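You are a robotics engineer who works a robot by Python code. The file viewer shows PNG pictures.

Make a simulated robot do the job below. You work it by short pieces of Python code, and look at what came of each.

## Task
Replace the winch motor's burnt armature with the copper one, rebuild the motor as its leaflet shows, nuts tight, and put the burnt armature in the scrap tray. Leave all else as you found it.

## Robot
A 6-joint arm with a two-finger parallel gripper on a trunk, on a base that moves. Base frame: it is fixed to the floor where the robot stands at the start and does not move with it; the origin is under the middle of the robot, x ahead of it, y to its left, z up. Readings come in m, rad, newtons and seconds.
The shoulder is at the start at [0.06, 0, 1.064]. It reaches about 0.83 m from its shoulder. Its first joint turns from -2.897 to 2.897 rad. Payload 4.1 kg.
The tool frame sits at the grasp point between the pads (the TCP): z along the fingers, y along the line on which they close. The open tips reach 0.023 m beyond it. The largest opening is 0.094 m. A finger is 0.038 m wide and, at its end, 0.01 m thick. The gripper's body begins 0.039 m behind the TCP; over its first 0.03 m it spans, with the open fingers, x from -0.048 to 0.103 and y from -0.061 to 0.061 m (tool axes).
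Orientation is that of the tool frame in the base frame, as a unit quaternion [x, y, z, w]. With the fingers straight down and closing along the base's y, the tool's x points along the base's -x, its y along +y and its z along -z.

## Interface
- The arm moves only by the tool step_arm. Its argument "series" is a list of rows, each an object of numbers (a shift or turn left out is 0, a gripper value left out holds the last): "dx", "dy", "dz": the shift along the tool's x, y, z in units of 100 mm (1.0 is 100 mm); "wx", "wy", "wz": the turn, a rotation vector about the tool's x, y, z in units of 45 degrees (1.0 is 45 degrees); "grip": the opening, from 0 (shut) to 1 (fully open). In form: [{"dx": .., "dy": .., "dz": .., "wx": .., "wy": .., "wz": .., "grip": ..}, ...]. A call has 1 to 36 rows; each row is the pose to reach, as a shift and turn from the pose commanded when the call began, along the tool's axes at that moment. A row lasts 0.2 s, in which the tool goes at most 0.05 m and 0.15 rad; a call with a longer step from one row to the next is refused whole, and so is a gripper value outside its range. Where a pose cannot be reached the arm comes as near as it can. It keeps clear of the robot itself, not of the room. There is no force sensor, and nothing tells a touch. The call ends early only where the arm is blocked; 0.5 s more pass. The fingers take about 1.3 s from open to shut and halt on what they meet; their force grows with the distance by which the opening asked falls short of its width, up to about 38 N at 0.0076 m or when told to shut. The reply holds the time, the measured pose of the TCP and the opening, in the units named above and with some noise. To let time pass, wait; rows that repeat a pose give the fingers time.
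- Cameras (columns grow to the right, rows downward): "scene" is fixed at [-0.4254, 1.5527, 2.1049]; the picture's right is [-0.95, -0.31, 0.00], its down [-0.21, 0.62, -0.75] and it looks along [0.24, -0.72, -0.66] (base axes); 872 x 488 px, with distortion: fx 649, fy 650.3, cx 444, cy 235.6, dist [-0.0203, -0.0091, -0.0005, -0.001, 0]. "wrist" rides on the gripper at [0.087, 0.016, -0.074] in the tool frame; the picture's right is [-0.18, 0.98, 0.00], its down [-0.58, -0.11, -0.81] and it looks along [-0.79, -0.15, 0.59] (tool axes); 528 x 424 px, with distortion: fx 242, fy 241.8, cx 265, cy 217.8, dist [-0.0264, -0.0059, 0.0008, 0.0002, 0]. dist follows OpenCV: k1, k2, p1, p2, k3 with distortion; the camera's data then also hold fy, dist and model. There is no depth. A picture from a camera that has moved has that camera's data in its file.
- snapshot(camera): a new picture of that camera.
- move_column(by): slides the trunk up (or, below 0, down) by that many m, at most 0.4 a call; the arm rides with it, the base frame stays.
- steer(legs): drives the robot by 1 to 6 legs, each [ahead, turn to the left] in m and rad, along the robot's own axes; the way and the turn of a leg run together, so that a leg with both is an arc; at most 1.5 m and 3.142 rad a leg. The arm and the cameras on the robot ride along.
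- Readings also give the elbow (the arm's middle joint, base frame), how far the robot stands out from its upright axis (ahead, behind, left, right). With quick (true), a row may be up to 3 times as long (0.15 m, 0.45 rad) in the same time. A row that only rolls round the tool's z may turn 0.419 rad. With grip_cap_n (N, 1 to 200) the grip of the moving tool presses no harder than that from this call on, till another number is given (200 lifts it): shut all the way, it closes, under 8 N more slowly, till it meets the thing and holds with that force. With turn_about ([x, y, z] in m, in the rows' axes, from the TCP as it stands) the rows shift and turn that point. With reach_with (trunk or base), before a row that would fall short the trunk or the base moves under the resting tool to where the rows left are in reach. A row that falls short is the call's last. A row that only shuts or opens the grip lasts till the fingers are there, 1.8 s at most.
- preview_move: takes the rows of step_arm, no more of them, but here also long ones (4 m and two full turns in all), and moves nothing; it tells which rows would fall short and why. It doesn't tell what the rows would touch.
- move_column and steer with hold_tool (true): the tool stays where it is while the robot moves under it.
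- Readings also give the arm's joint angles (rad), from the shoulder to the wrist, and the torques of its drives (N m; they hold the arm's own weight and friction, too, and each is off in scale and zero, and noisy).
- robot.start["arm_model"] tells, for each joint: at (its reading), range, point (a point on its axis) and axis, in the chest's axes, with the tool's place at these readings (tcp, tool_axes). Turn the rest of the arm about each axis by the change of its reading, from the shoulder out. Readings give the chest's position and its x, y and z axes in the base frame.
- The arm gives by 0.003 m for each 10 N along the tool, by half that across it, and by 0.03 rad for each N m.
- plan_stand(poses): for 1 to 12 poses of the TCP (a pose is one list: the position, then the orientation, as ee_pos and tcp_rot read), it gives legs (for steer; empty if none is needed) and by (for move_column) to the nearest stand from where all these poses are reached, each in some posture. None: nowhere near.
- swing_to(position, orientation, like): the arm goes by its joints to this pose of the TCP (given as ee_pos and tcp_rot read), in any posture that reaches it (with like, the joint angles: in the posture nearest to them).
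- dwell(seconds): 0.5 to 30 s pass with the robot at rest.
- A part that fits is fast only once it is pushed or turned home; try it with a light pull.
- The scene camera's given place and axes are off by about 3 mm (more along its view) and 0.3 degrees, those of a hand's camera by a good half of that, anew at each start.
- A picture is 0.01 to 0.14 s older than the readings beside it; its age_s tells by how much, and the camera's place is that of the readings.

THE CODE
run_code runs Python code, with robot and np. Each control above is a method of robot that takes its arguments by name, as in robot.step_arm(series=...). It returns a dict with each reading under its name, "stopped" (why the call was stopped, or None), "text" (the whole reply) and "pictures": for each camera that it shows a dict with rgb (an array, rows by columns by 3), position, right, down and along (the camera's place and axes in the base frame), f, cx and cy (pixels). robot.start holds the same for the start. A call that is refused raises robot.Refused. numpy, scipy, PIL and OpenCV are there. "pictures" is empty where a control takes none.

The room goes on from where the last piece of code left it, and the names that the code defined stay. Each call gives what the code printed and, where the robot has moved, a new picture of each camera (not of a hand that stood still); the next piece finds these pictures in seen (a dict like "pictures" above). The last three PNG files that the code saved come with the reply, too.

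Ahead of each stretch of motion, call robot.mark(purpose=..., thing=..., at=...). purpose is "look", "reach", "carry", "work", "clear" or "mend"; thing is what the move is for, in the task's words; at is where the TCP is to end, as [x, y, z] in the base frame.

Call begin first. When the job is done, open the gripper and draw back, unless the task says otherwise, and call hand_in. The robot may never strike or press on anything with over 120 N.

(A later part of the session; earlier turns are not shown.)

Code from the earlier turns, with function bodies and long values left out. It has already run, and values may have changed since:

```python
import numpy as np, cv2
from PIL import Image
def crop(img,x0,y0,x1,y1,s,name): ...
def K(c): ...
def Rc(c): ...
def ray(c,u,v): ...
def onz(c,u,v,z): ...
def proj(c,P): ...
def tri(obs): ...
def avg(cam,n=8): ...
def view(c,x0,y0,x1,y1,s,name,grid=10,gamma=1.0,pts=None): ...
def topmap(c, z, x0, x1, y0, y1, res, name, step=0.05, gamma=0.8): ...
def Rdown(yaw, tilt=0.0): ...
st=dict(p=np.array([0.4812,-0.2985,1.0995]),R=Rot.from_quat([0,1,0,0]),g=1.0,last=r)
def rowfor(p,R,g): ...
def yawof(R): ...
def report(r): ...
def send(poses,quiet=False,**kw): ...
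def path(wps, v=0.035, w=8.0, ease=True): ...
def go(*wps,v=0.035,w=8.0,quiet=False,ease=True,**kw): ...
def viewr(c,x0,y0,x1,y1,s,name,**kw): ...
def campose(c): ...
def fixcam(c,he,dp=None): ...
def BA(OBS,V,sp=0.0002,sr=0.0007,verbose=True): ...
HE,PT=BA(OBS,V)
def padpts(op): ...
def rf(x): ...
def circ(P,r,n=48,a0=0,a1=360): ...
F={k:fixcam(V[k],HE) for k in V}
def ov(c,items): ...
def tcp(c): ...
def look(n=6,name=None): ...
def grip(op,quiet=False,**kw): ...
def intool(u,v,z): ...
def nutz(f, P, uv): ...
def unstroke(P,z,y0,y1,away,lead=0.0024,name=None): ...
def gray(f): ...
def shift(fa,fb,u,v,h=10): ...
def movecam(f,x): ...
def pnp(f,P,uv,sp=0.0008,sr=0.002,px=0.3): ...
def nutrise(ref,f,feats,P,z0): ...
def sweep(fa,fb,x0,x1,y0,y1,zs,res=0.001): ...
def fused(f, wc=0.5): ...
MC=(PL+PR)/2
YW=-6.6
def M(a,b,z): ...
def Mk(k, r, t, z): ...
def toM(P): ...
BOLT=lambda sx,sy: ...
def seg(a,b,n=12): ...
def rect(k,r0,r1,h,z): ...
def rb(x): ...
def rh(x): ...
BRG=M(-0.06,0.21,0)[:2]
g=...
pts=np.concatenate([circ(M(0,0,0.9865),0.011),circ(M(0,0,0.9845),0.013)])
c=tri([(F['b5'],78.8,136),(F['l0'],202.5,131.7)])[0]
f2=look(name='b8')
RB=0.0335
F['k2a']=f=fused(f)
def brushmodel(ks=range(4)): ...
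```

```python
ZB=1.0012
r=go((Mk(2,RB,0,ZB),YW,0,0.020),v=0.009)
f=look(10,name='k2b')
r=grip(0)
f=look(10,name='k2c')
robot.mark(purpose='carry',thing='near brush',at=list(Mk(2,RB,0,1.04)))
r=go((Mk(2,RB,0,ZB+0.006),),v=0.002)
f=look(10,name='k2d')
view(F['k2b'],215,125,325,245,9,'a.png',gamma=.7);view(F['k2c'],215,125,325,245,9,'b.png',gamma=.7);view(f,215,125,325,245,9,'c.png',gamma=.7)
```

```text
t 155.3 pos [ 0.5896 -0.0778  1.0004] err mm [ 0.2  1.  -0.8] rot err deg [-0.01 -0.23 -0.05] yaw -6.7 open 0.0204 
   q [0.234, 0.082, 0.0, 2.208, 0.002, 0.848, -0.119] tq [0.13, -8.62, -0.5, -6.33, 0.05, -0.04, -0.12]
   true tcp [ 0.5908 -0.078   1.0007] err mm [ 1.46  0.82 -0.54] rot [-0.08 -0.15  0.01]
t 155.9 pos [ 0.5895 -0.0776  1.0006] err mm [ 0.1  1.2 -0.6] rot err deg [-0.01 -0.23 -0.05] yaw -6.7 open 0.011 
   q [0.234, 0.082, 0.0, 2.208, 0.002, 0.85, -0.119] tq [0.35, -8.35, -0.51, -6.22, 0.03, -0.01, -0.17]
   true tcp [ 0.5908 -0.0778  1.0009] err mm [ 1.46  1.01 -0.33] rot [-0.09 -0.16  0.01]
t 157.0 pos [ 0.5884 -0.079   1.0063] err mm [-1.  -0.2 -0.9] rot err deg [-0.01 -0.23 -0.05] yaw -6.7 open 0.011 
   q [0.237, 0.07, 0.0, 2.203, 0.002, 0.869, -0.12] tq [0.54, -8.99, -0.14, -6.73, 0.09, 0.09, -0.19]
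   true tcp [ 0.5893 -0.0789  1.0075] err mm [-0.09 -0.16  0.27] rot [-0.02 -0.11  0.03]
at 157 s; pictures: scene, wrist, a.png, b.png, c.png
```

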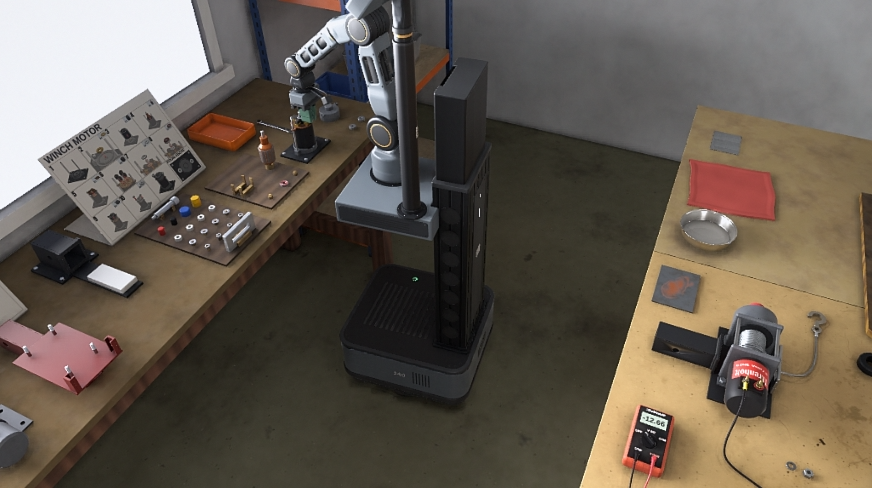

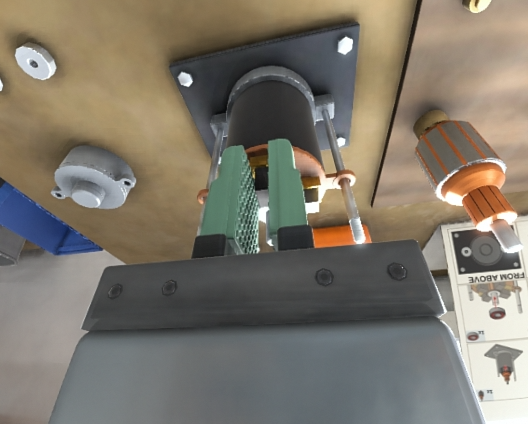

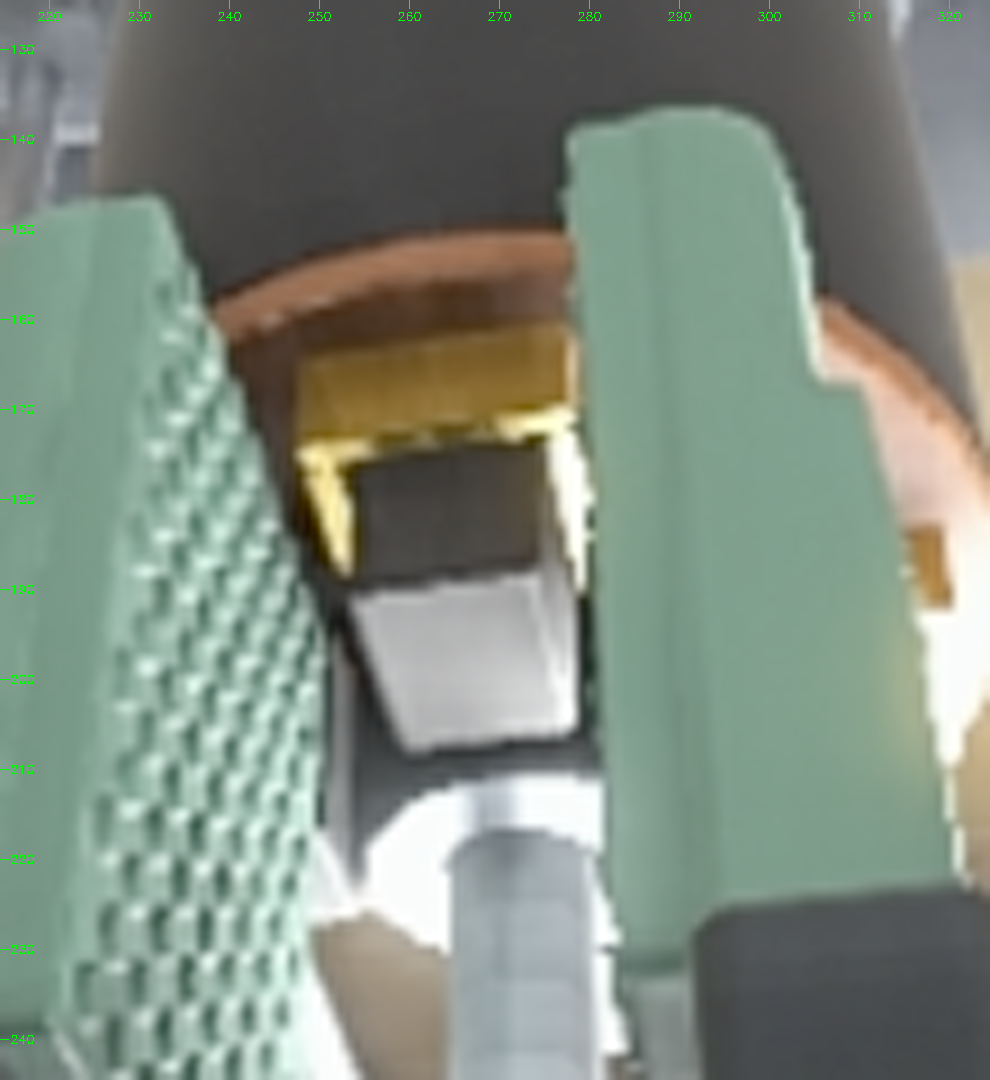

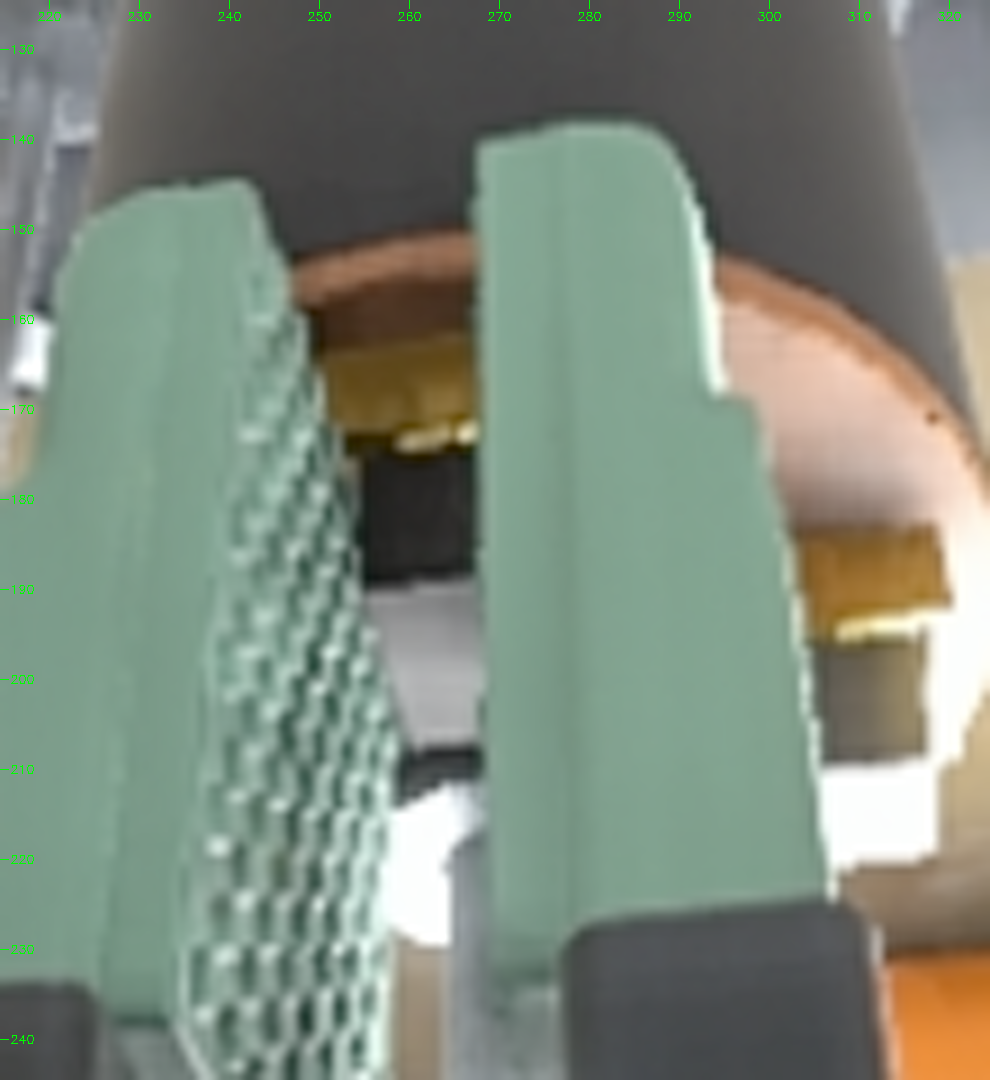

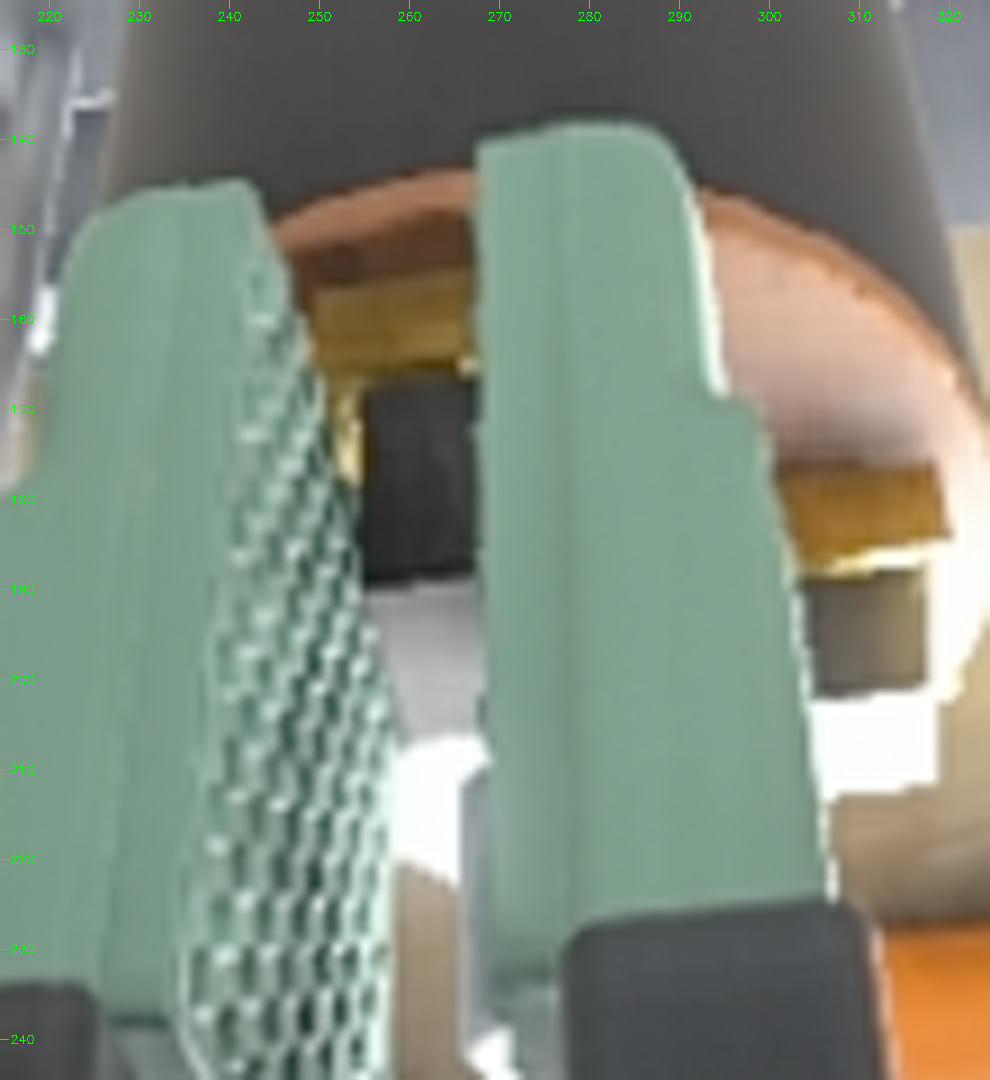

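```python
SL={2:M(-0.040,-0.265,0),0:M(-0.040,-0.230,0),1:M(-0.040,-0.195,0),3:M(-0.040,-0.160,0)}
KY={2:YW,0:YW,1:YW-90,3:YW-90}
ZS=0.8924
def Z(P,z): return np.array([P[0],P[1],z])
def brush_out(k,nm):
    P=Mk(k,RB,0,0); S=SL[k]
    robot.mark(purpose='carry',thing=nm,at=list(Z(S,ZS)))
    go((Z(P,1.02),),v=0.008,quiet=True)
    mid=(Z(P,0)+S)/2
    go((Z(P,1.058),KY[k]),(Z(0.25*P+0.75*S,1.055),YW+0.25*(KY[k]-YW)),(Z(S,0.97),YW),(Z(S,0.90),YW),quiet=True)
    go((Z(S,ZS),),v=0.004)
    f=look(name='k%de'%k)
    robot.mark(purpose='clear',thing=nm,at=list(Z(S,0.93)))
    grip(0.021,quiet=True)
    f2=look(name='k%df'%k)
    return f,f2
def brush_approach(k,nm,z=1.035):
    P=Mk(k,RB,0,0); S=st['p'].copy()
    robot.mark(purpose='reach',thing=nm,at=list(Z(P,ZB)))
    go((Z(S,0.93),YW),(Z(S,1.01),YW+0.15*(KY[k]-YW)),(Z(0.5*P+0.5*S,1.06),YW+0.7*(KY[k]-YW)),(Z(P,z+0.012),KY[k],0,0.021),(Z(P,z),KY[k]))
    f=look(10,name='k%da'%k); F['k%da'%k]=f=fused(f); return f
f,f2=brush_out(2,'near brush')
view(f,215,125,325,245,6,'a.png',gamma=.7);view(f2,215,125,325,245,6,'b.png',gamma=.7)
f=brush_approach(0,'far brush',1.04)
view(f,200,60,340,210,7,'c.png',pts=proj(f,brushmodel([0,1,3])))
```

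```text
t 161.7 pos [ 0.553  -0.3413  0.8936] err mm [ 0.6 -0.   1.2] rot err deg [ 0.1  -0.24 -0.05] yaw -6.7 open 0.011 
   q [0.862, 0.592, 0.0, 1.845, 0.003, 0.703, -0.749] tq [0.29, -14.01, -0.33, -5.55, 0.03, -0.19, -0.2]
   true tcp [ 0.5538 -0.3404  0.8939] err mm [1.35 0.83 1.54] rot [-0.05 -0.21 -0.  ]
   true tcp [ 0.5538 -0.3404  0.8939] err mm [1.37 0.83 1.46] rot [-0.06 -0.23 -0.  ]
t 165.9 pos [ 0.6563 -0.0873  1.0402] err mm [ 0.4 -0.8  0.2] rot err deg [-0.01 -0.23 -0.05] yaw -6.7 open 0.0207 
   q [0.215, 0.208, 0.0, 1.913, 0.0, 1.019, -0.099] tq [0.89, -11.19, -0.49, -6.86, 0.13, -0.09, -0.2]
   true tcp [ 0.6558 -0.0864  1.0401] err mm [-0.14  0.08  0.06] rot [-0.14 -0.06 -0.03]
at 166 s; pictures: scene, wrist, a.png, b.png, c.png
```

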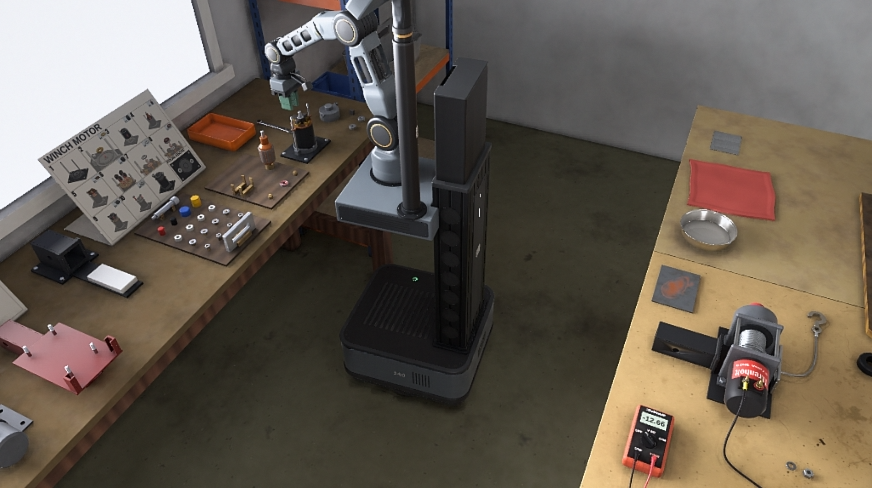

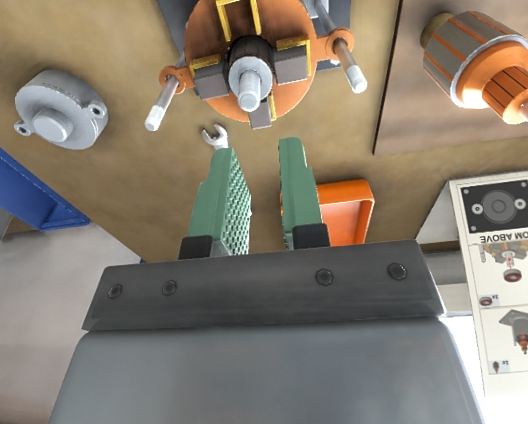

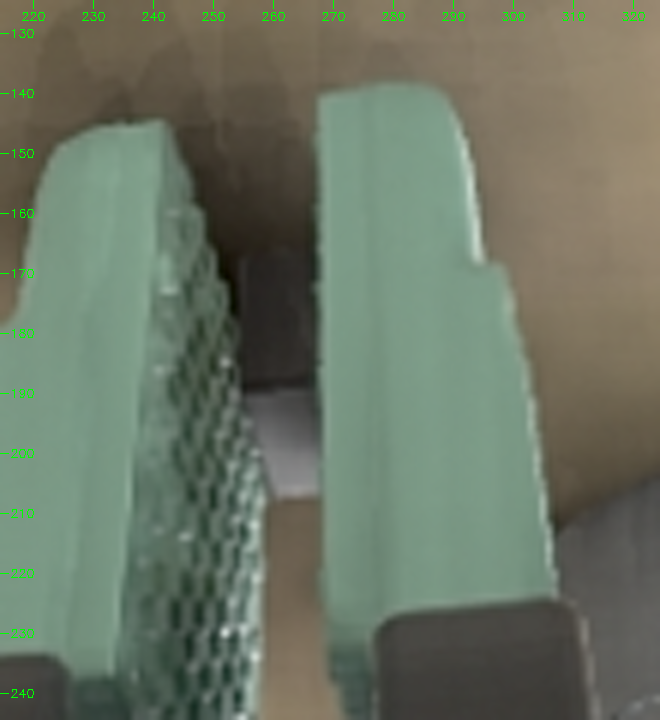

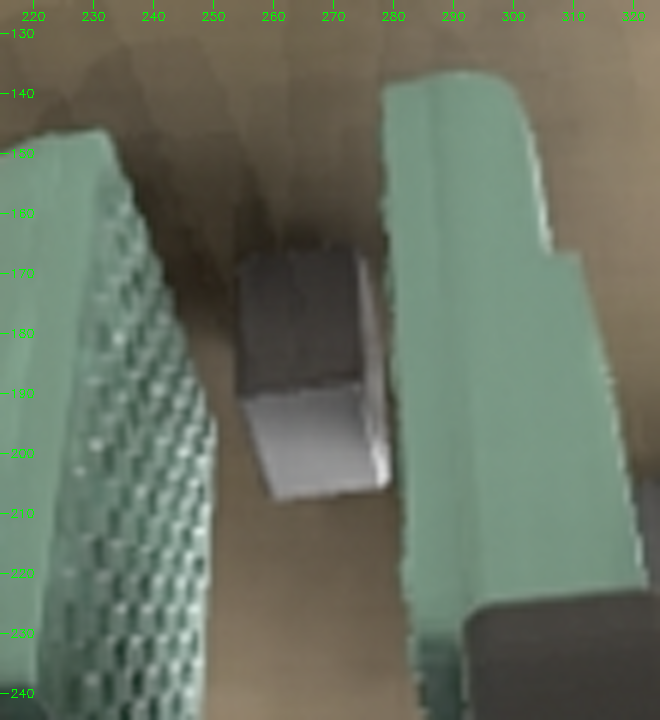

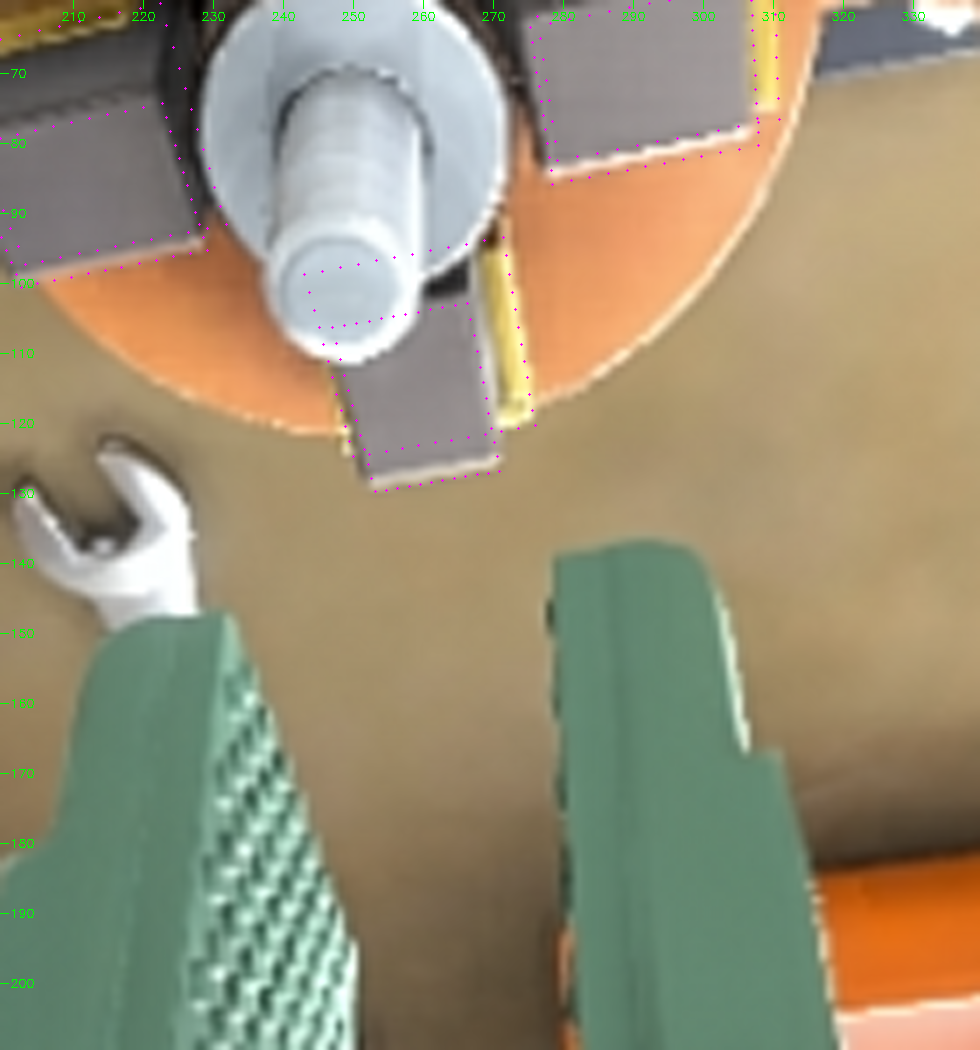

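```python
def brush_grip(k):
    go((Mk(k,RB,0,ZB),KY[k],0,0.020),v=0.009,quiet=True)
    f=look(10,name='k%db'%k)
    r=grip(0)
    look(10,name='k%dc'%k)
    assert 0.009<r['opening']<0.0125
    return f
fb=brush_grip(0)
f,f2=brush_out(0,'far brush')
def side(fs,box,s,name,gamma=0.7):
    ims=[]
    for q in fs:
        view(q,*box,s,'tmp.png',gamma=gamma); ims.append(np.array(Image.open('tmp.png')))
    import os; os.remove('tmp.png')
    Image.fromarray(np.concatenate(ims,1)).save(name)
side([fb,f2],(215,90,315,210),7,'a.png')
f=brush_approach(1,'left brush',1.04)
view(f,200,80,340,230,7,'b.png',pts=proj(f,brushmodel([1,3])))
```

```text
true tcp [ 0.6565 -0.0856  1.0021] err mm [0.58 0.84 0.94] rot [-0.1  -0.13  0.04]
t 168.3 pos [ 0.6561 -0.0857  1.0011] err mm [ 0.2  0.8 -0.1] rot err deg [ 0.1  -0.24 -0.05] yaw -6.7 open 0.0107 
   q [0.215, 0.267, 0.0, 1.963, 0.002, 0.909, -0.099] tq [0.39, -11.51, -0.38, -6.61, 0.03, -0.01, -0.13]
   true tcp [ 0.6565 -0.0855  1.002 ] err mm [0.59 0.94 0.85] rot [-0.1  -0.14  0.04]
t 173.2 pos [ 0.556  -0.3064  0.8933] err mm [-0.5  0.1  0.9] rot err deg [ 0.1  -0.24 -0.05] yaw -6.7 open 0.0107 
   q [0.803, 0.541, 0.0, 1.939, 0.003, 0.661, -0.689] tq [0.57, -14.32, -0.69, -5.67, -0.08, 0.02, -0.14]
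   true tcp [ 0.5552 -0.3064  0.8923] err mm [-1.28  0.07 -0.13] rot [ 0.06 -0.14 -0.03]
   true tcp [ 0.5551 -0.3067  0.8923] err mm [-1.32 -0.18 -0.13] rot [ 0.01 -0.19 -0.03]
t 177.4 pos [ 0.6268 -0.0488  1.0402] err mm [0.3 0.5 0.2] rot err deg [-0.16  0.01  0.11] yaw -96.5 open 0.0208 
   q [0.133, 0.105, 0.0, 2.044, -0.005, 0.991, 1.557] tq [0.91, -8.84, -0.36, -6.68, 0.14, -0.14, -0.18]
   true tcp [ 0.6264 -0.0488  1.0404] err mm [-0.06  0.5   0.41] rot [-0.26  0.07 -0.01]
at 177 s; pictures: scene, wrist, a.png, b.png
```

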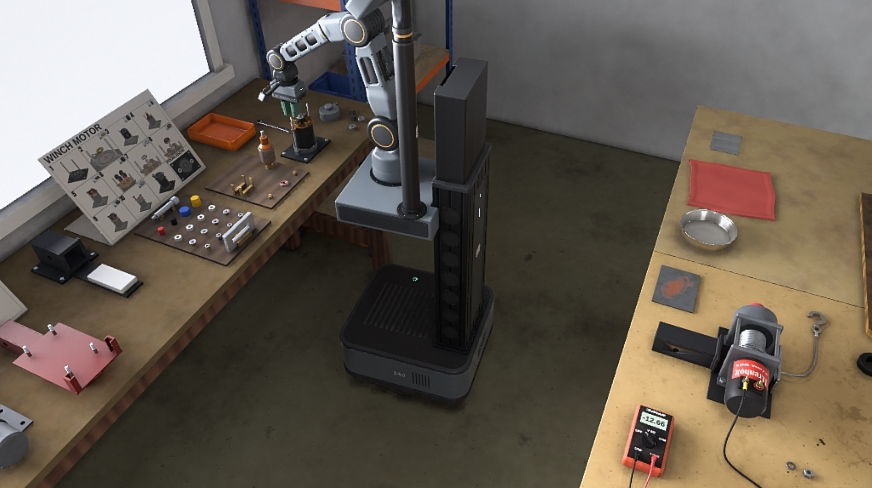

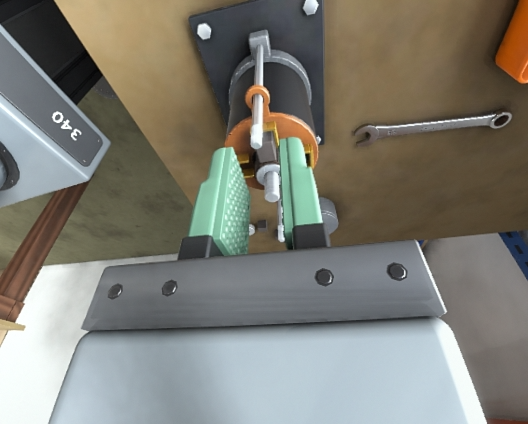

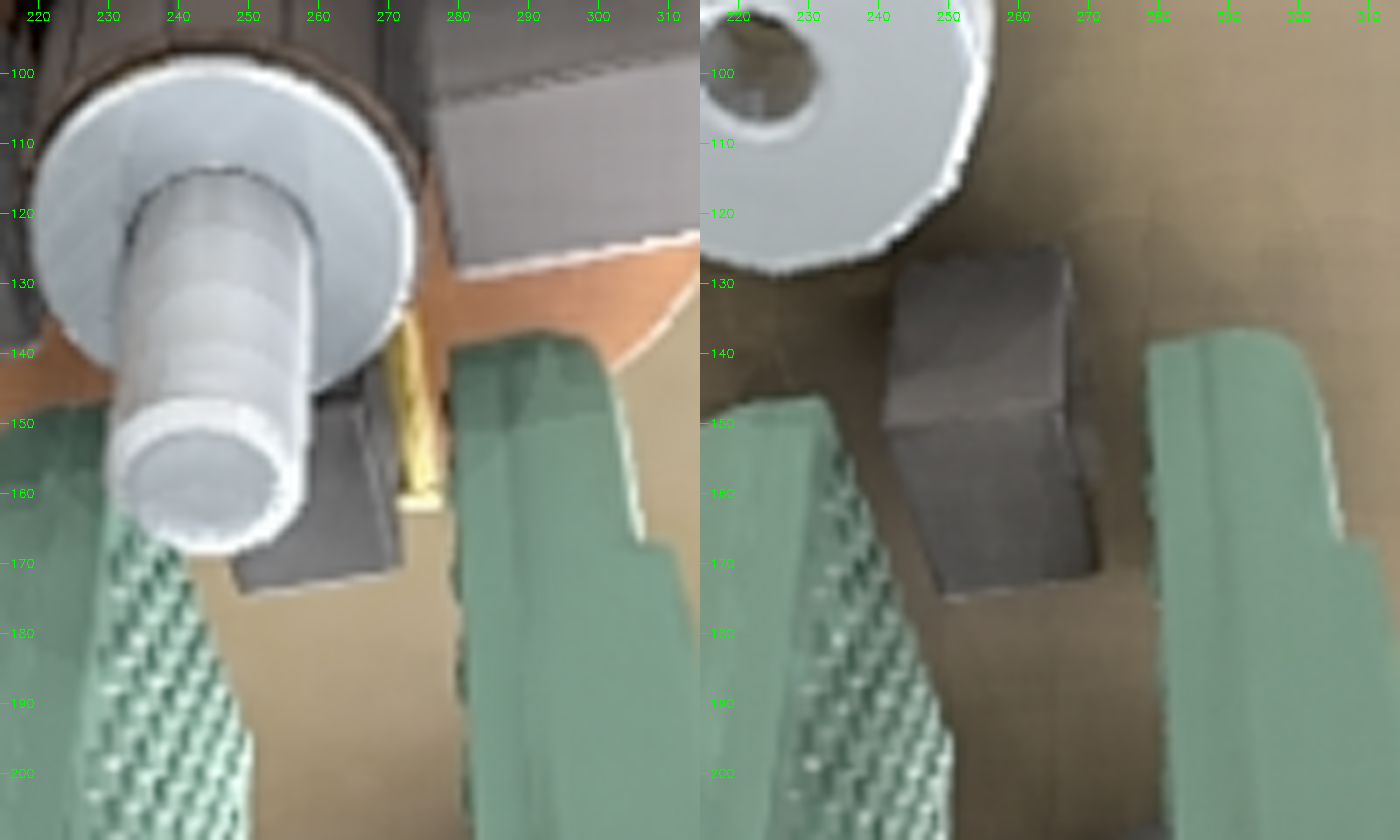

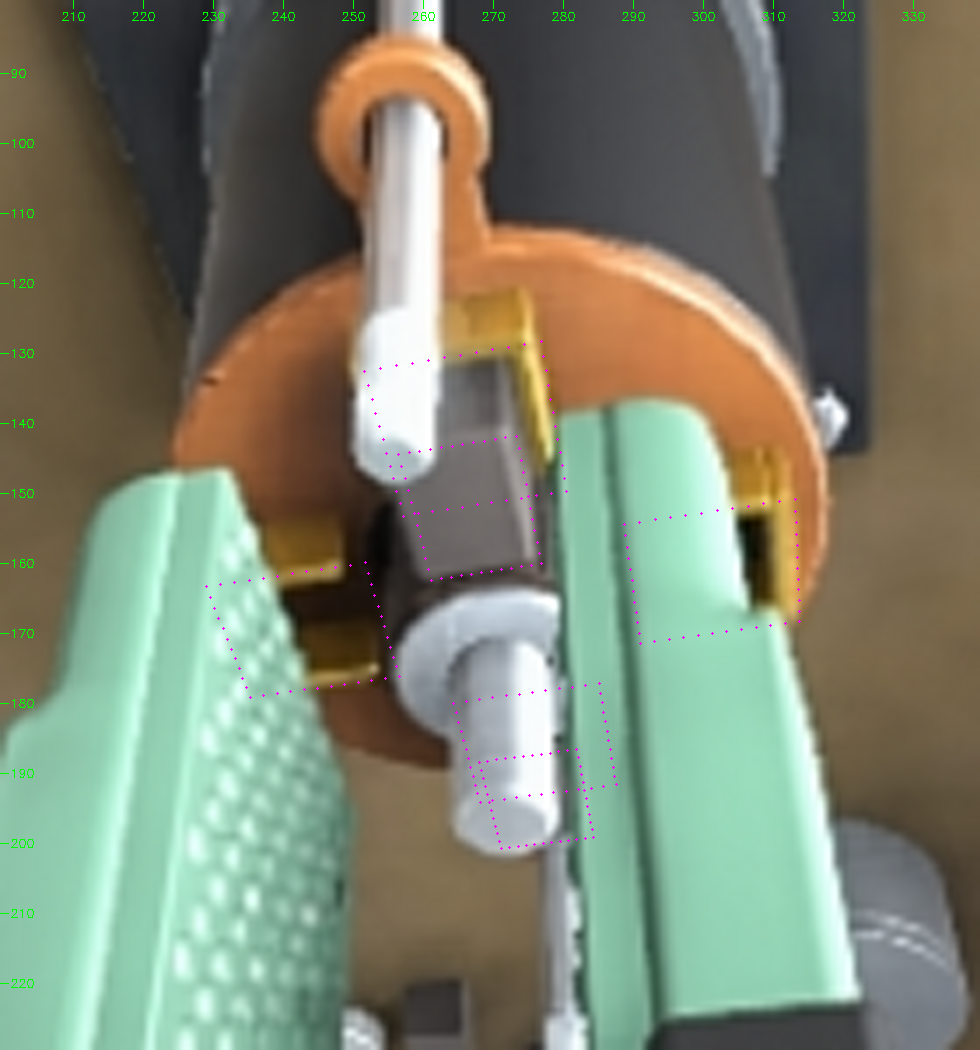

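```python
fb=brush_grip(1)
f,f2=brush_out(1,'left brush')
side([fb,f2],(215,120,315,240),7,'a.png')
f=brush_approach(3,'right brush',1.04)
view(f,200,20,340,170,7,'b.png',pts=proj(f,brushmodel([3])))
```

```text
true tcp [ 0.626  -0.0493  1.0025] err mm [-0.53  0.07  1.28] rot [-0.19  0.02  0.03]
t 179.8 pos [ 0.6241 -0.049   1.    ] err mm [-2.4  0.3 -1.2] rot err deg [-0.16  0.01  0.11] yaw -96.5 open 0.0106 
   q [0.133, 0.169, 0.0, 2.098, -0.003, 0.874, 1.555] tq [0.51, -9.85, -0.38, -6.36, 0.03, -0.03, -0.16]
   true tcp [ 0.6259 -0.0492  1.0025] err mm [-0.63  0.17  1.29] rot [-0.2   0.02  0.03]
t 185.4 pos [ 0.5601 -0.2717  0.8922] err mm [-0.4  0.  -0.2] rot err deg [-0.01 -0.11 -0.05] yaw -6.7 open 0.0106 
   q [0.735, 0.492, 0.0, 2.026, 0.003, 0.621, -0.621] tq [0.68, -11.49, -0.35, -5.24, 0.16, -0.06, -0.2]
   true tcp [ 0.561  -0.2714  0.8928] err mm [0.47 0.29 0.39] rot [-0.05 -0.32 -0.15]
   true tcp [ 0.5608 -0.2707  0.8919] err mm [ 0.35  1.05 -0.52] rot [ 0.01 -0.26 -0.02]
t 189.7 pos [ 0.6195 -0.116   1.0404] err mm [ 0.7 -0.1  0.4] rot err deg [-0.25 -0.07  0.11] yaw -96.5 open 0.0206 
   q [0.309, 0.127, 0.0, 2.019, -0.002, 0.993, 1.377] tq [0.65, -10.39, -0.47, -6.8, 0.15, -0.03, -0.19]
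   true tcp [ 0.6198 -0.1159  1.0399] err mm [ 1.    0.04 -0.08] rot [-0.21  0.05  0.21]
at 190 s; pictures: scene, wrist, a.png, b.png
```

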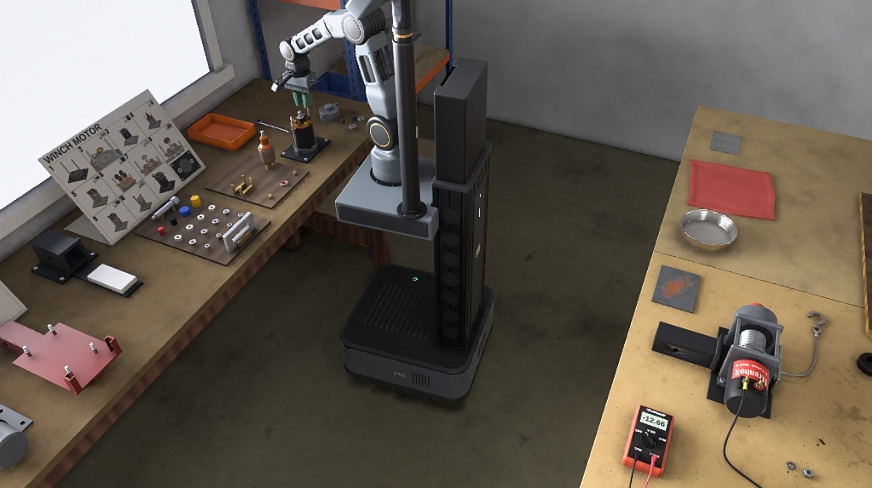

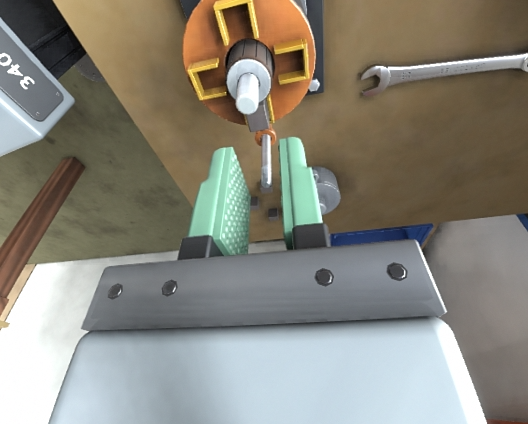

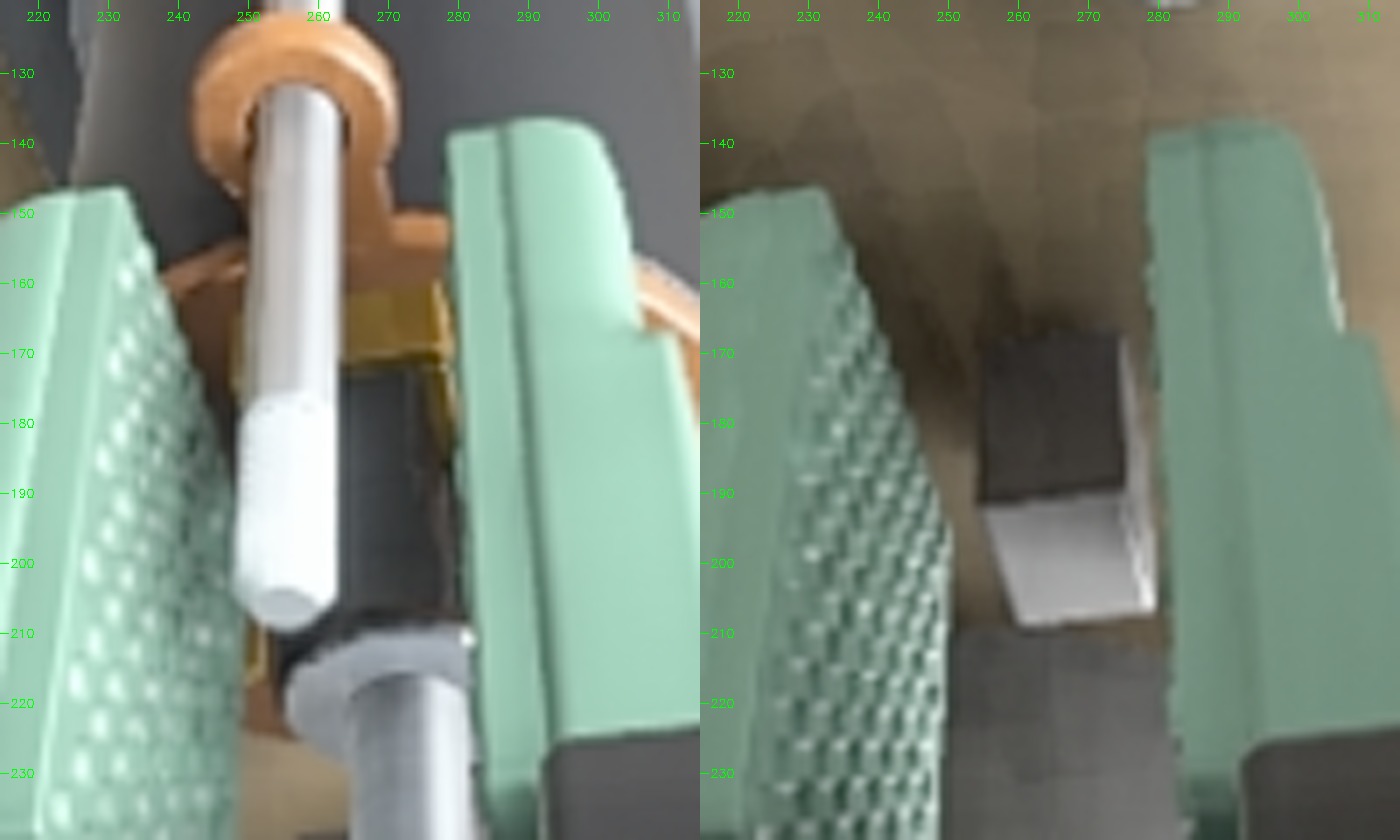

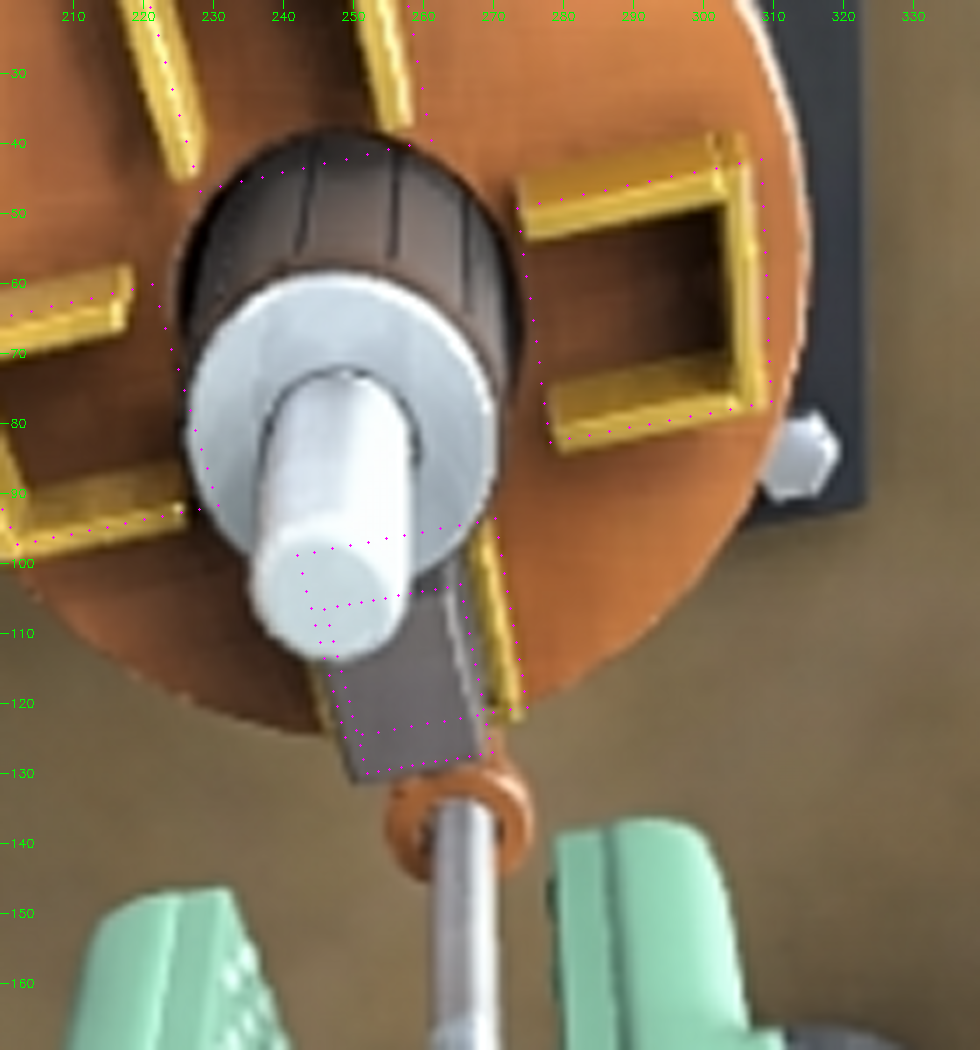

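```python
fb=brush_grip(3)
f,f2=brush_out(3,'right brush')
side([fb,f2],(215,90,315,210),7,'a.png')
S=st['p'].copy()
robot.mark(purpose='reach',thing='steel washer',at=[*MC,1.0085])
go((Z(S,0.93),YW),(Z(S,1.01),YW),(M(-0.02,-0.08,1.06),YW),([*MC,1.042],YW,0,0.030),([*MC,1.016],YW,0,0.030),v=0.03)
f=look(12,name='w0'); F['w0']=f=fused(f)
view(f,210,110,320,220,10,'b.png',gamma=0.8,grid=5)
view(f,140,0,400,240,4,'c.png',gamma=0.8)
```

```text
true tcp [ 0.6183 -0.1158  1.0008] err mm [-0.48  0.14 -0.41] rot [-0.07 -0.06  0.13]
t 191.9 pos [ 0.6187 -0.1156  1.0007] err mm [-0.1  0.3 -0.5] rot err deg [-0.17 -0.15  0.11] yaw -96.5 open 0.011 
   q [0.312, 0.188, 0.0, 2.07, 0.0, 0.88, 1.372] tq [0.55, -10.3, -0.36, -6.51, 0.02, -0.03, -0.15]
   true tcp [ 0.6183 -0.1158  1.0008] err mm [-0.47  0.13 -0.41] rot [-0.08 -0.07  0.13]
t 197.4 pos [ 0.5654 -0.2371  0.8939] err mm [ 0.9 -0.1  1.5] rot err deg [ 0.    0.   -0.17] yaw -6.8 open 0.011 
   q [0.663, 0.454, 0.0, 2.098, 0.0, 0.592, -0.543] tq [-0.46, -11.61, -0.61, -3.73, 0.07, 0.19, -0.13]
   true tcp [ 0.5643 -0.2378  0.893 ] err mm [-0.22 -0.81  0.61] rot [-0.08 -0.04 -0.14]
   true tcp [ 0.5642 -0.2386  0.8926] err mm [-0.31 -1.65  0.23] rot [-0.16 -0.04 -0.11]
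t 201.8 pos [ 0.6232 -0.0825  1.015 ] err mm [ 0.6  0.1 -1. ] rot err deg [ 0.11 -0.01  0.18] yaw -6.4 open 0.0299 
   q [0.225, 0.15, 0.0, 2.073, 0.0, 0.92, -0.113] tq [0.01, -9.5, -0.57, -6.76, 0.0, -0.11, -0.13]
   true tcp [ 0.6226 -0.081   1.0146] err mm [-0.07  1.62 -1.45] rot [-0.04 -0.02  0.27]
at 202 s; pictures: scene, wrist, a.png, b.png, c.png
```

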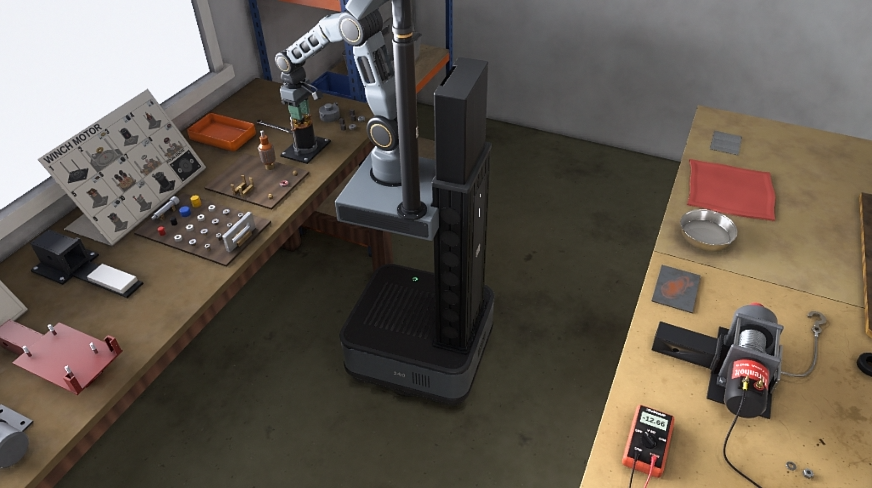

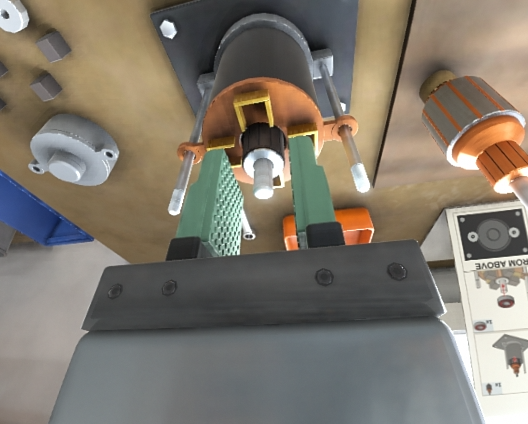

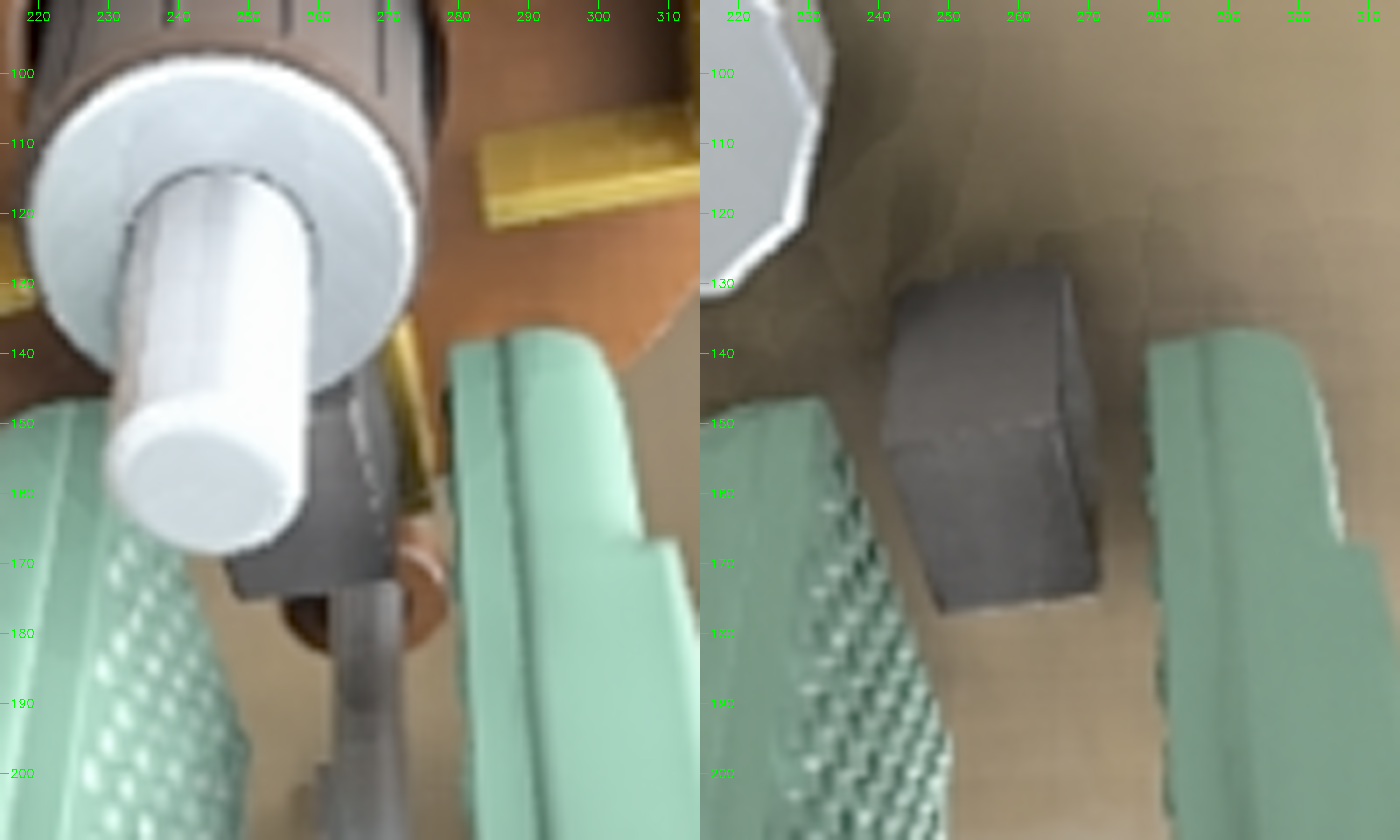

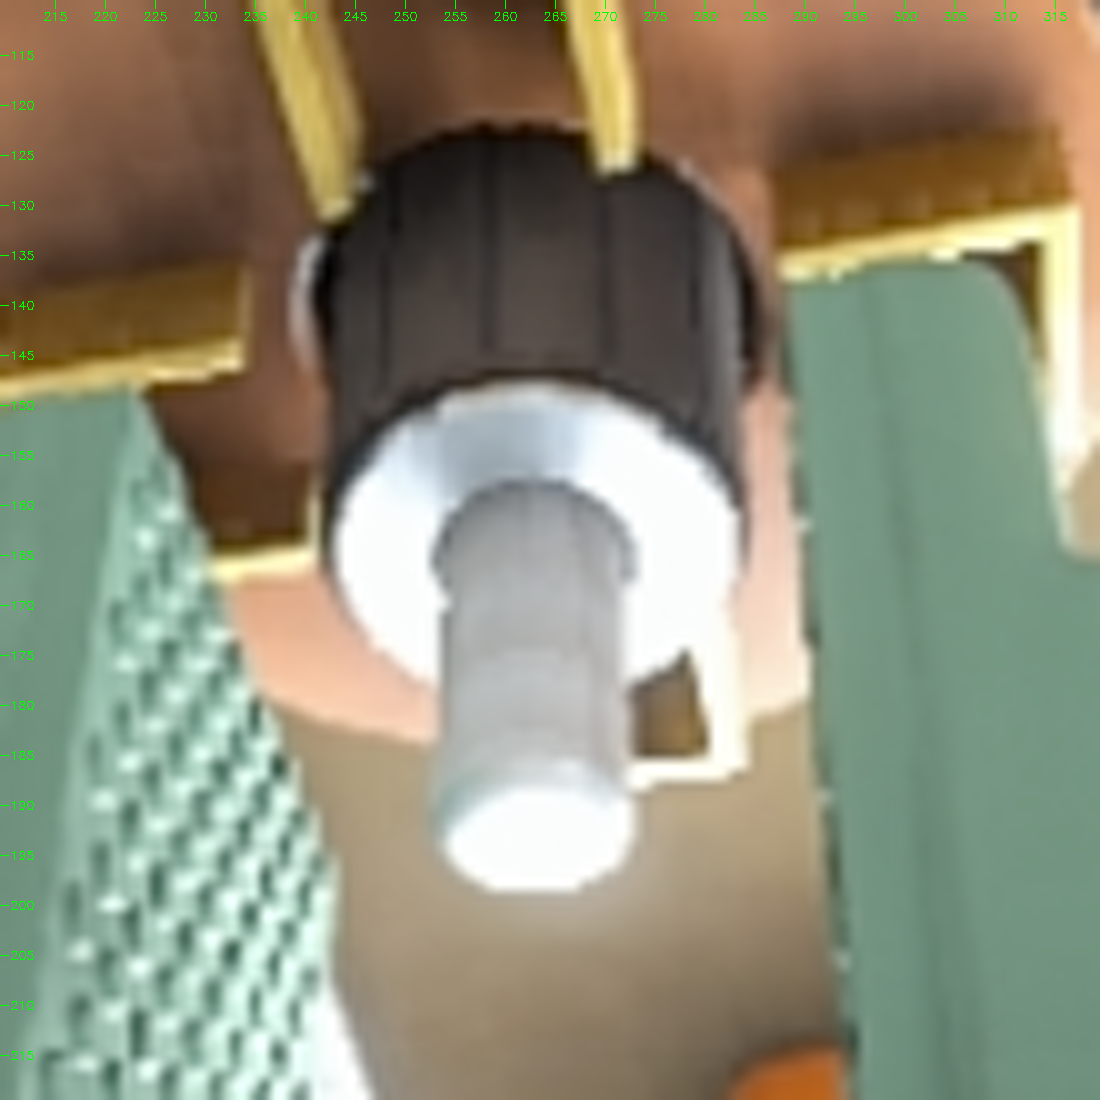

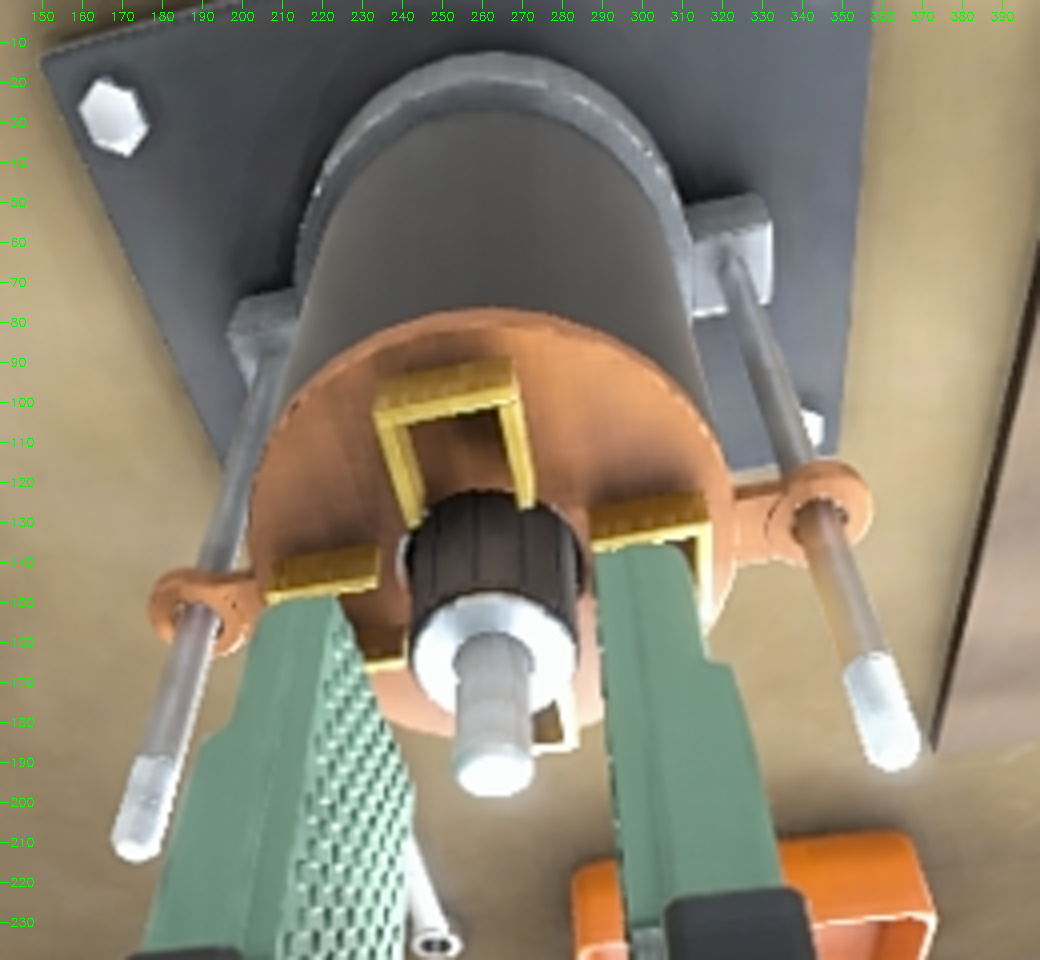

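```python
f=F['w0']
g=pnp(f,[PT['boltNR'],M(0,.047,1.0125),M(0,-.047,1.0125),M(0,0,1.0083),Mk(2,.0307,.0083,.9767),Mk(2,.0307,-.0083,.9767),Mk(1,.0307,.0083,.9767),M(-0.055,-0.0755,0.8685)],[(167.3,28.5),(362.5,186.8),(173.5,210.5),(262.9,193.3),(232.8,102.3),(267.8,96.5),(317,130.3),(149.8,15.3)])
print(g['res'].round(1).tolist(),g['dx']*1000,toM(g['tcp'])*1000); F['w0']=g
pts=np.concatenate([circ(M(0,0,0.9868),0.011,72),circ(M(0,0,0.9853),0.011,36,120,240),circ(M(0,0,0.9853),0.012,36,90,270),circ(M(0,0,0.9868),0.0052)])
view(g,235,135,295,200,18,'a.png',pts=proj(g,pts),gamma=1.0,grid=5)
g2=F['k0b']
g2=pnp(g2,[M(0,0,1.0083),Mk(0,.0282,-.0054,.9866),Mk(0,.0282,.0054,.9866),Mk(1,.0132,-.0054,.9866)],[(243.2,158.8),(249,174.3),(272,171),(280,129.3)])
print(g2['res'].round(1).tolist(),g2['dx']*1000)
pts=np.concatenate([circ(M(0,0,0.9868),0.011,72),circ(M(0,0,0.9853),0.011,36,120,240),circ(M(0,0,0.9853),0.012,36,90,270),circ(M(0,0,0.9868),0.0052)])
view(g2,210,85,290,170,14,'b.png',pts=proj(g2,pts),gamma=0.8,grid=5)
view(F['k2b'],245,195,295,240,20,'c.png',gamma=0.8,grid=5)
```

```text
[[0.1, 0.2], [0.7, -0.2], [-0.2, -0.4], [-0.3, -0.8], [1.0, 1.3], [-0.0, 0.8], [-0.1, 0.3], [-2.2, -1.6]] [ 0.1507 -0.336  -0.3108 -0.5287  0.9877 -4.9448] [   0.2605    0.1302 1015.0771]
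[[0.0, -0.6], [0.4, 0.1], [-1.4, 0.5], [-0.0, -0.0]] [-0.3598 -0.3663 -0.2906 -0.3913 -1.4162 -0.1592]
at 202 s; pictures: a.png, b.png, c.png
```

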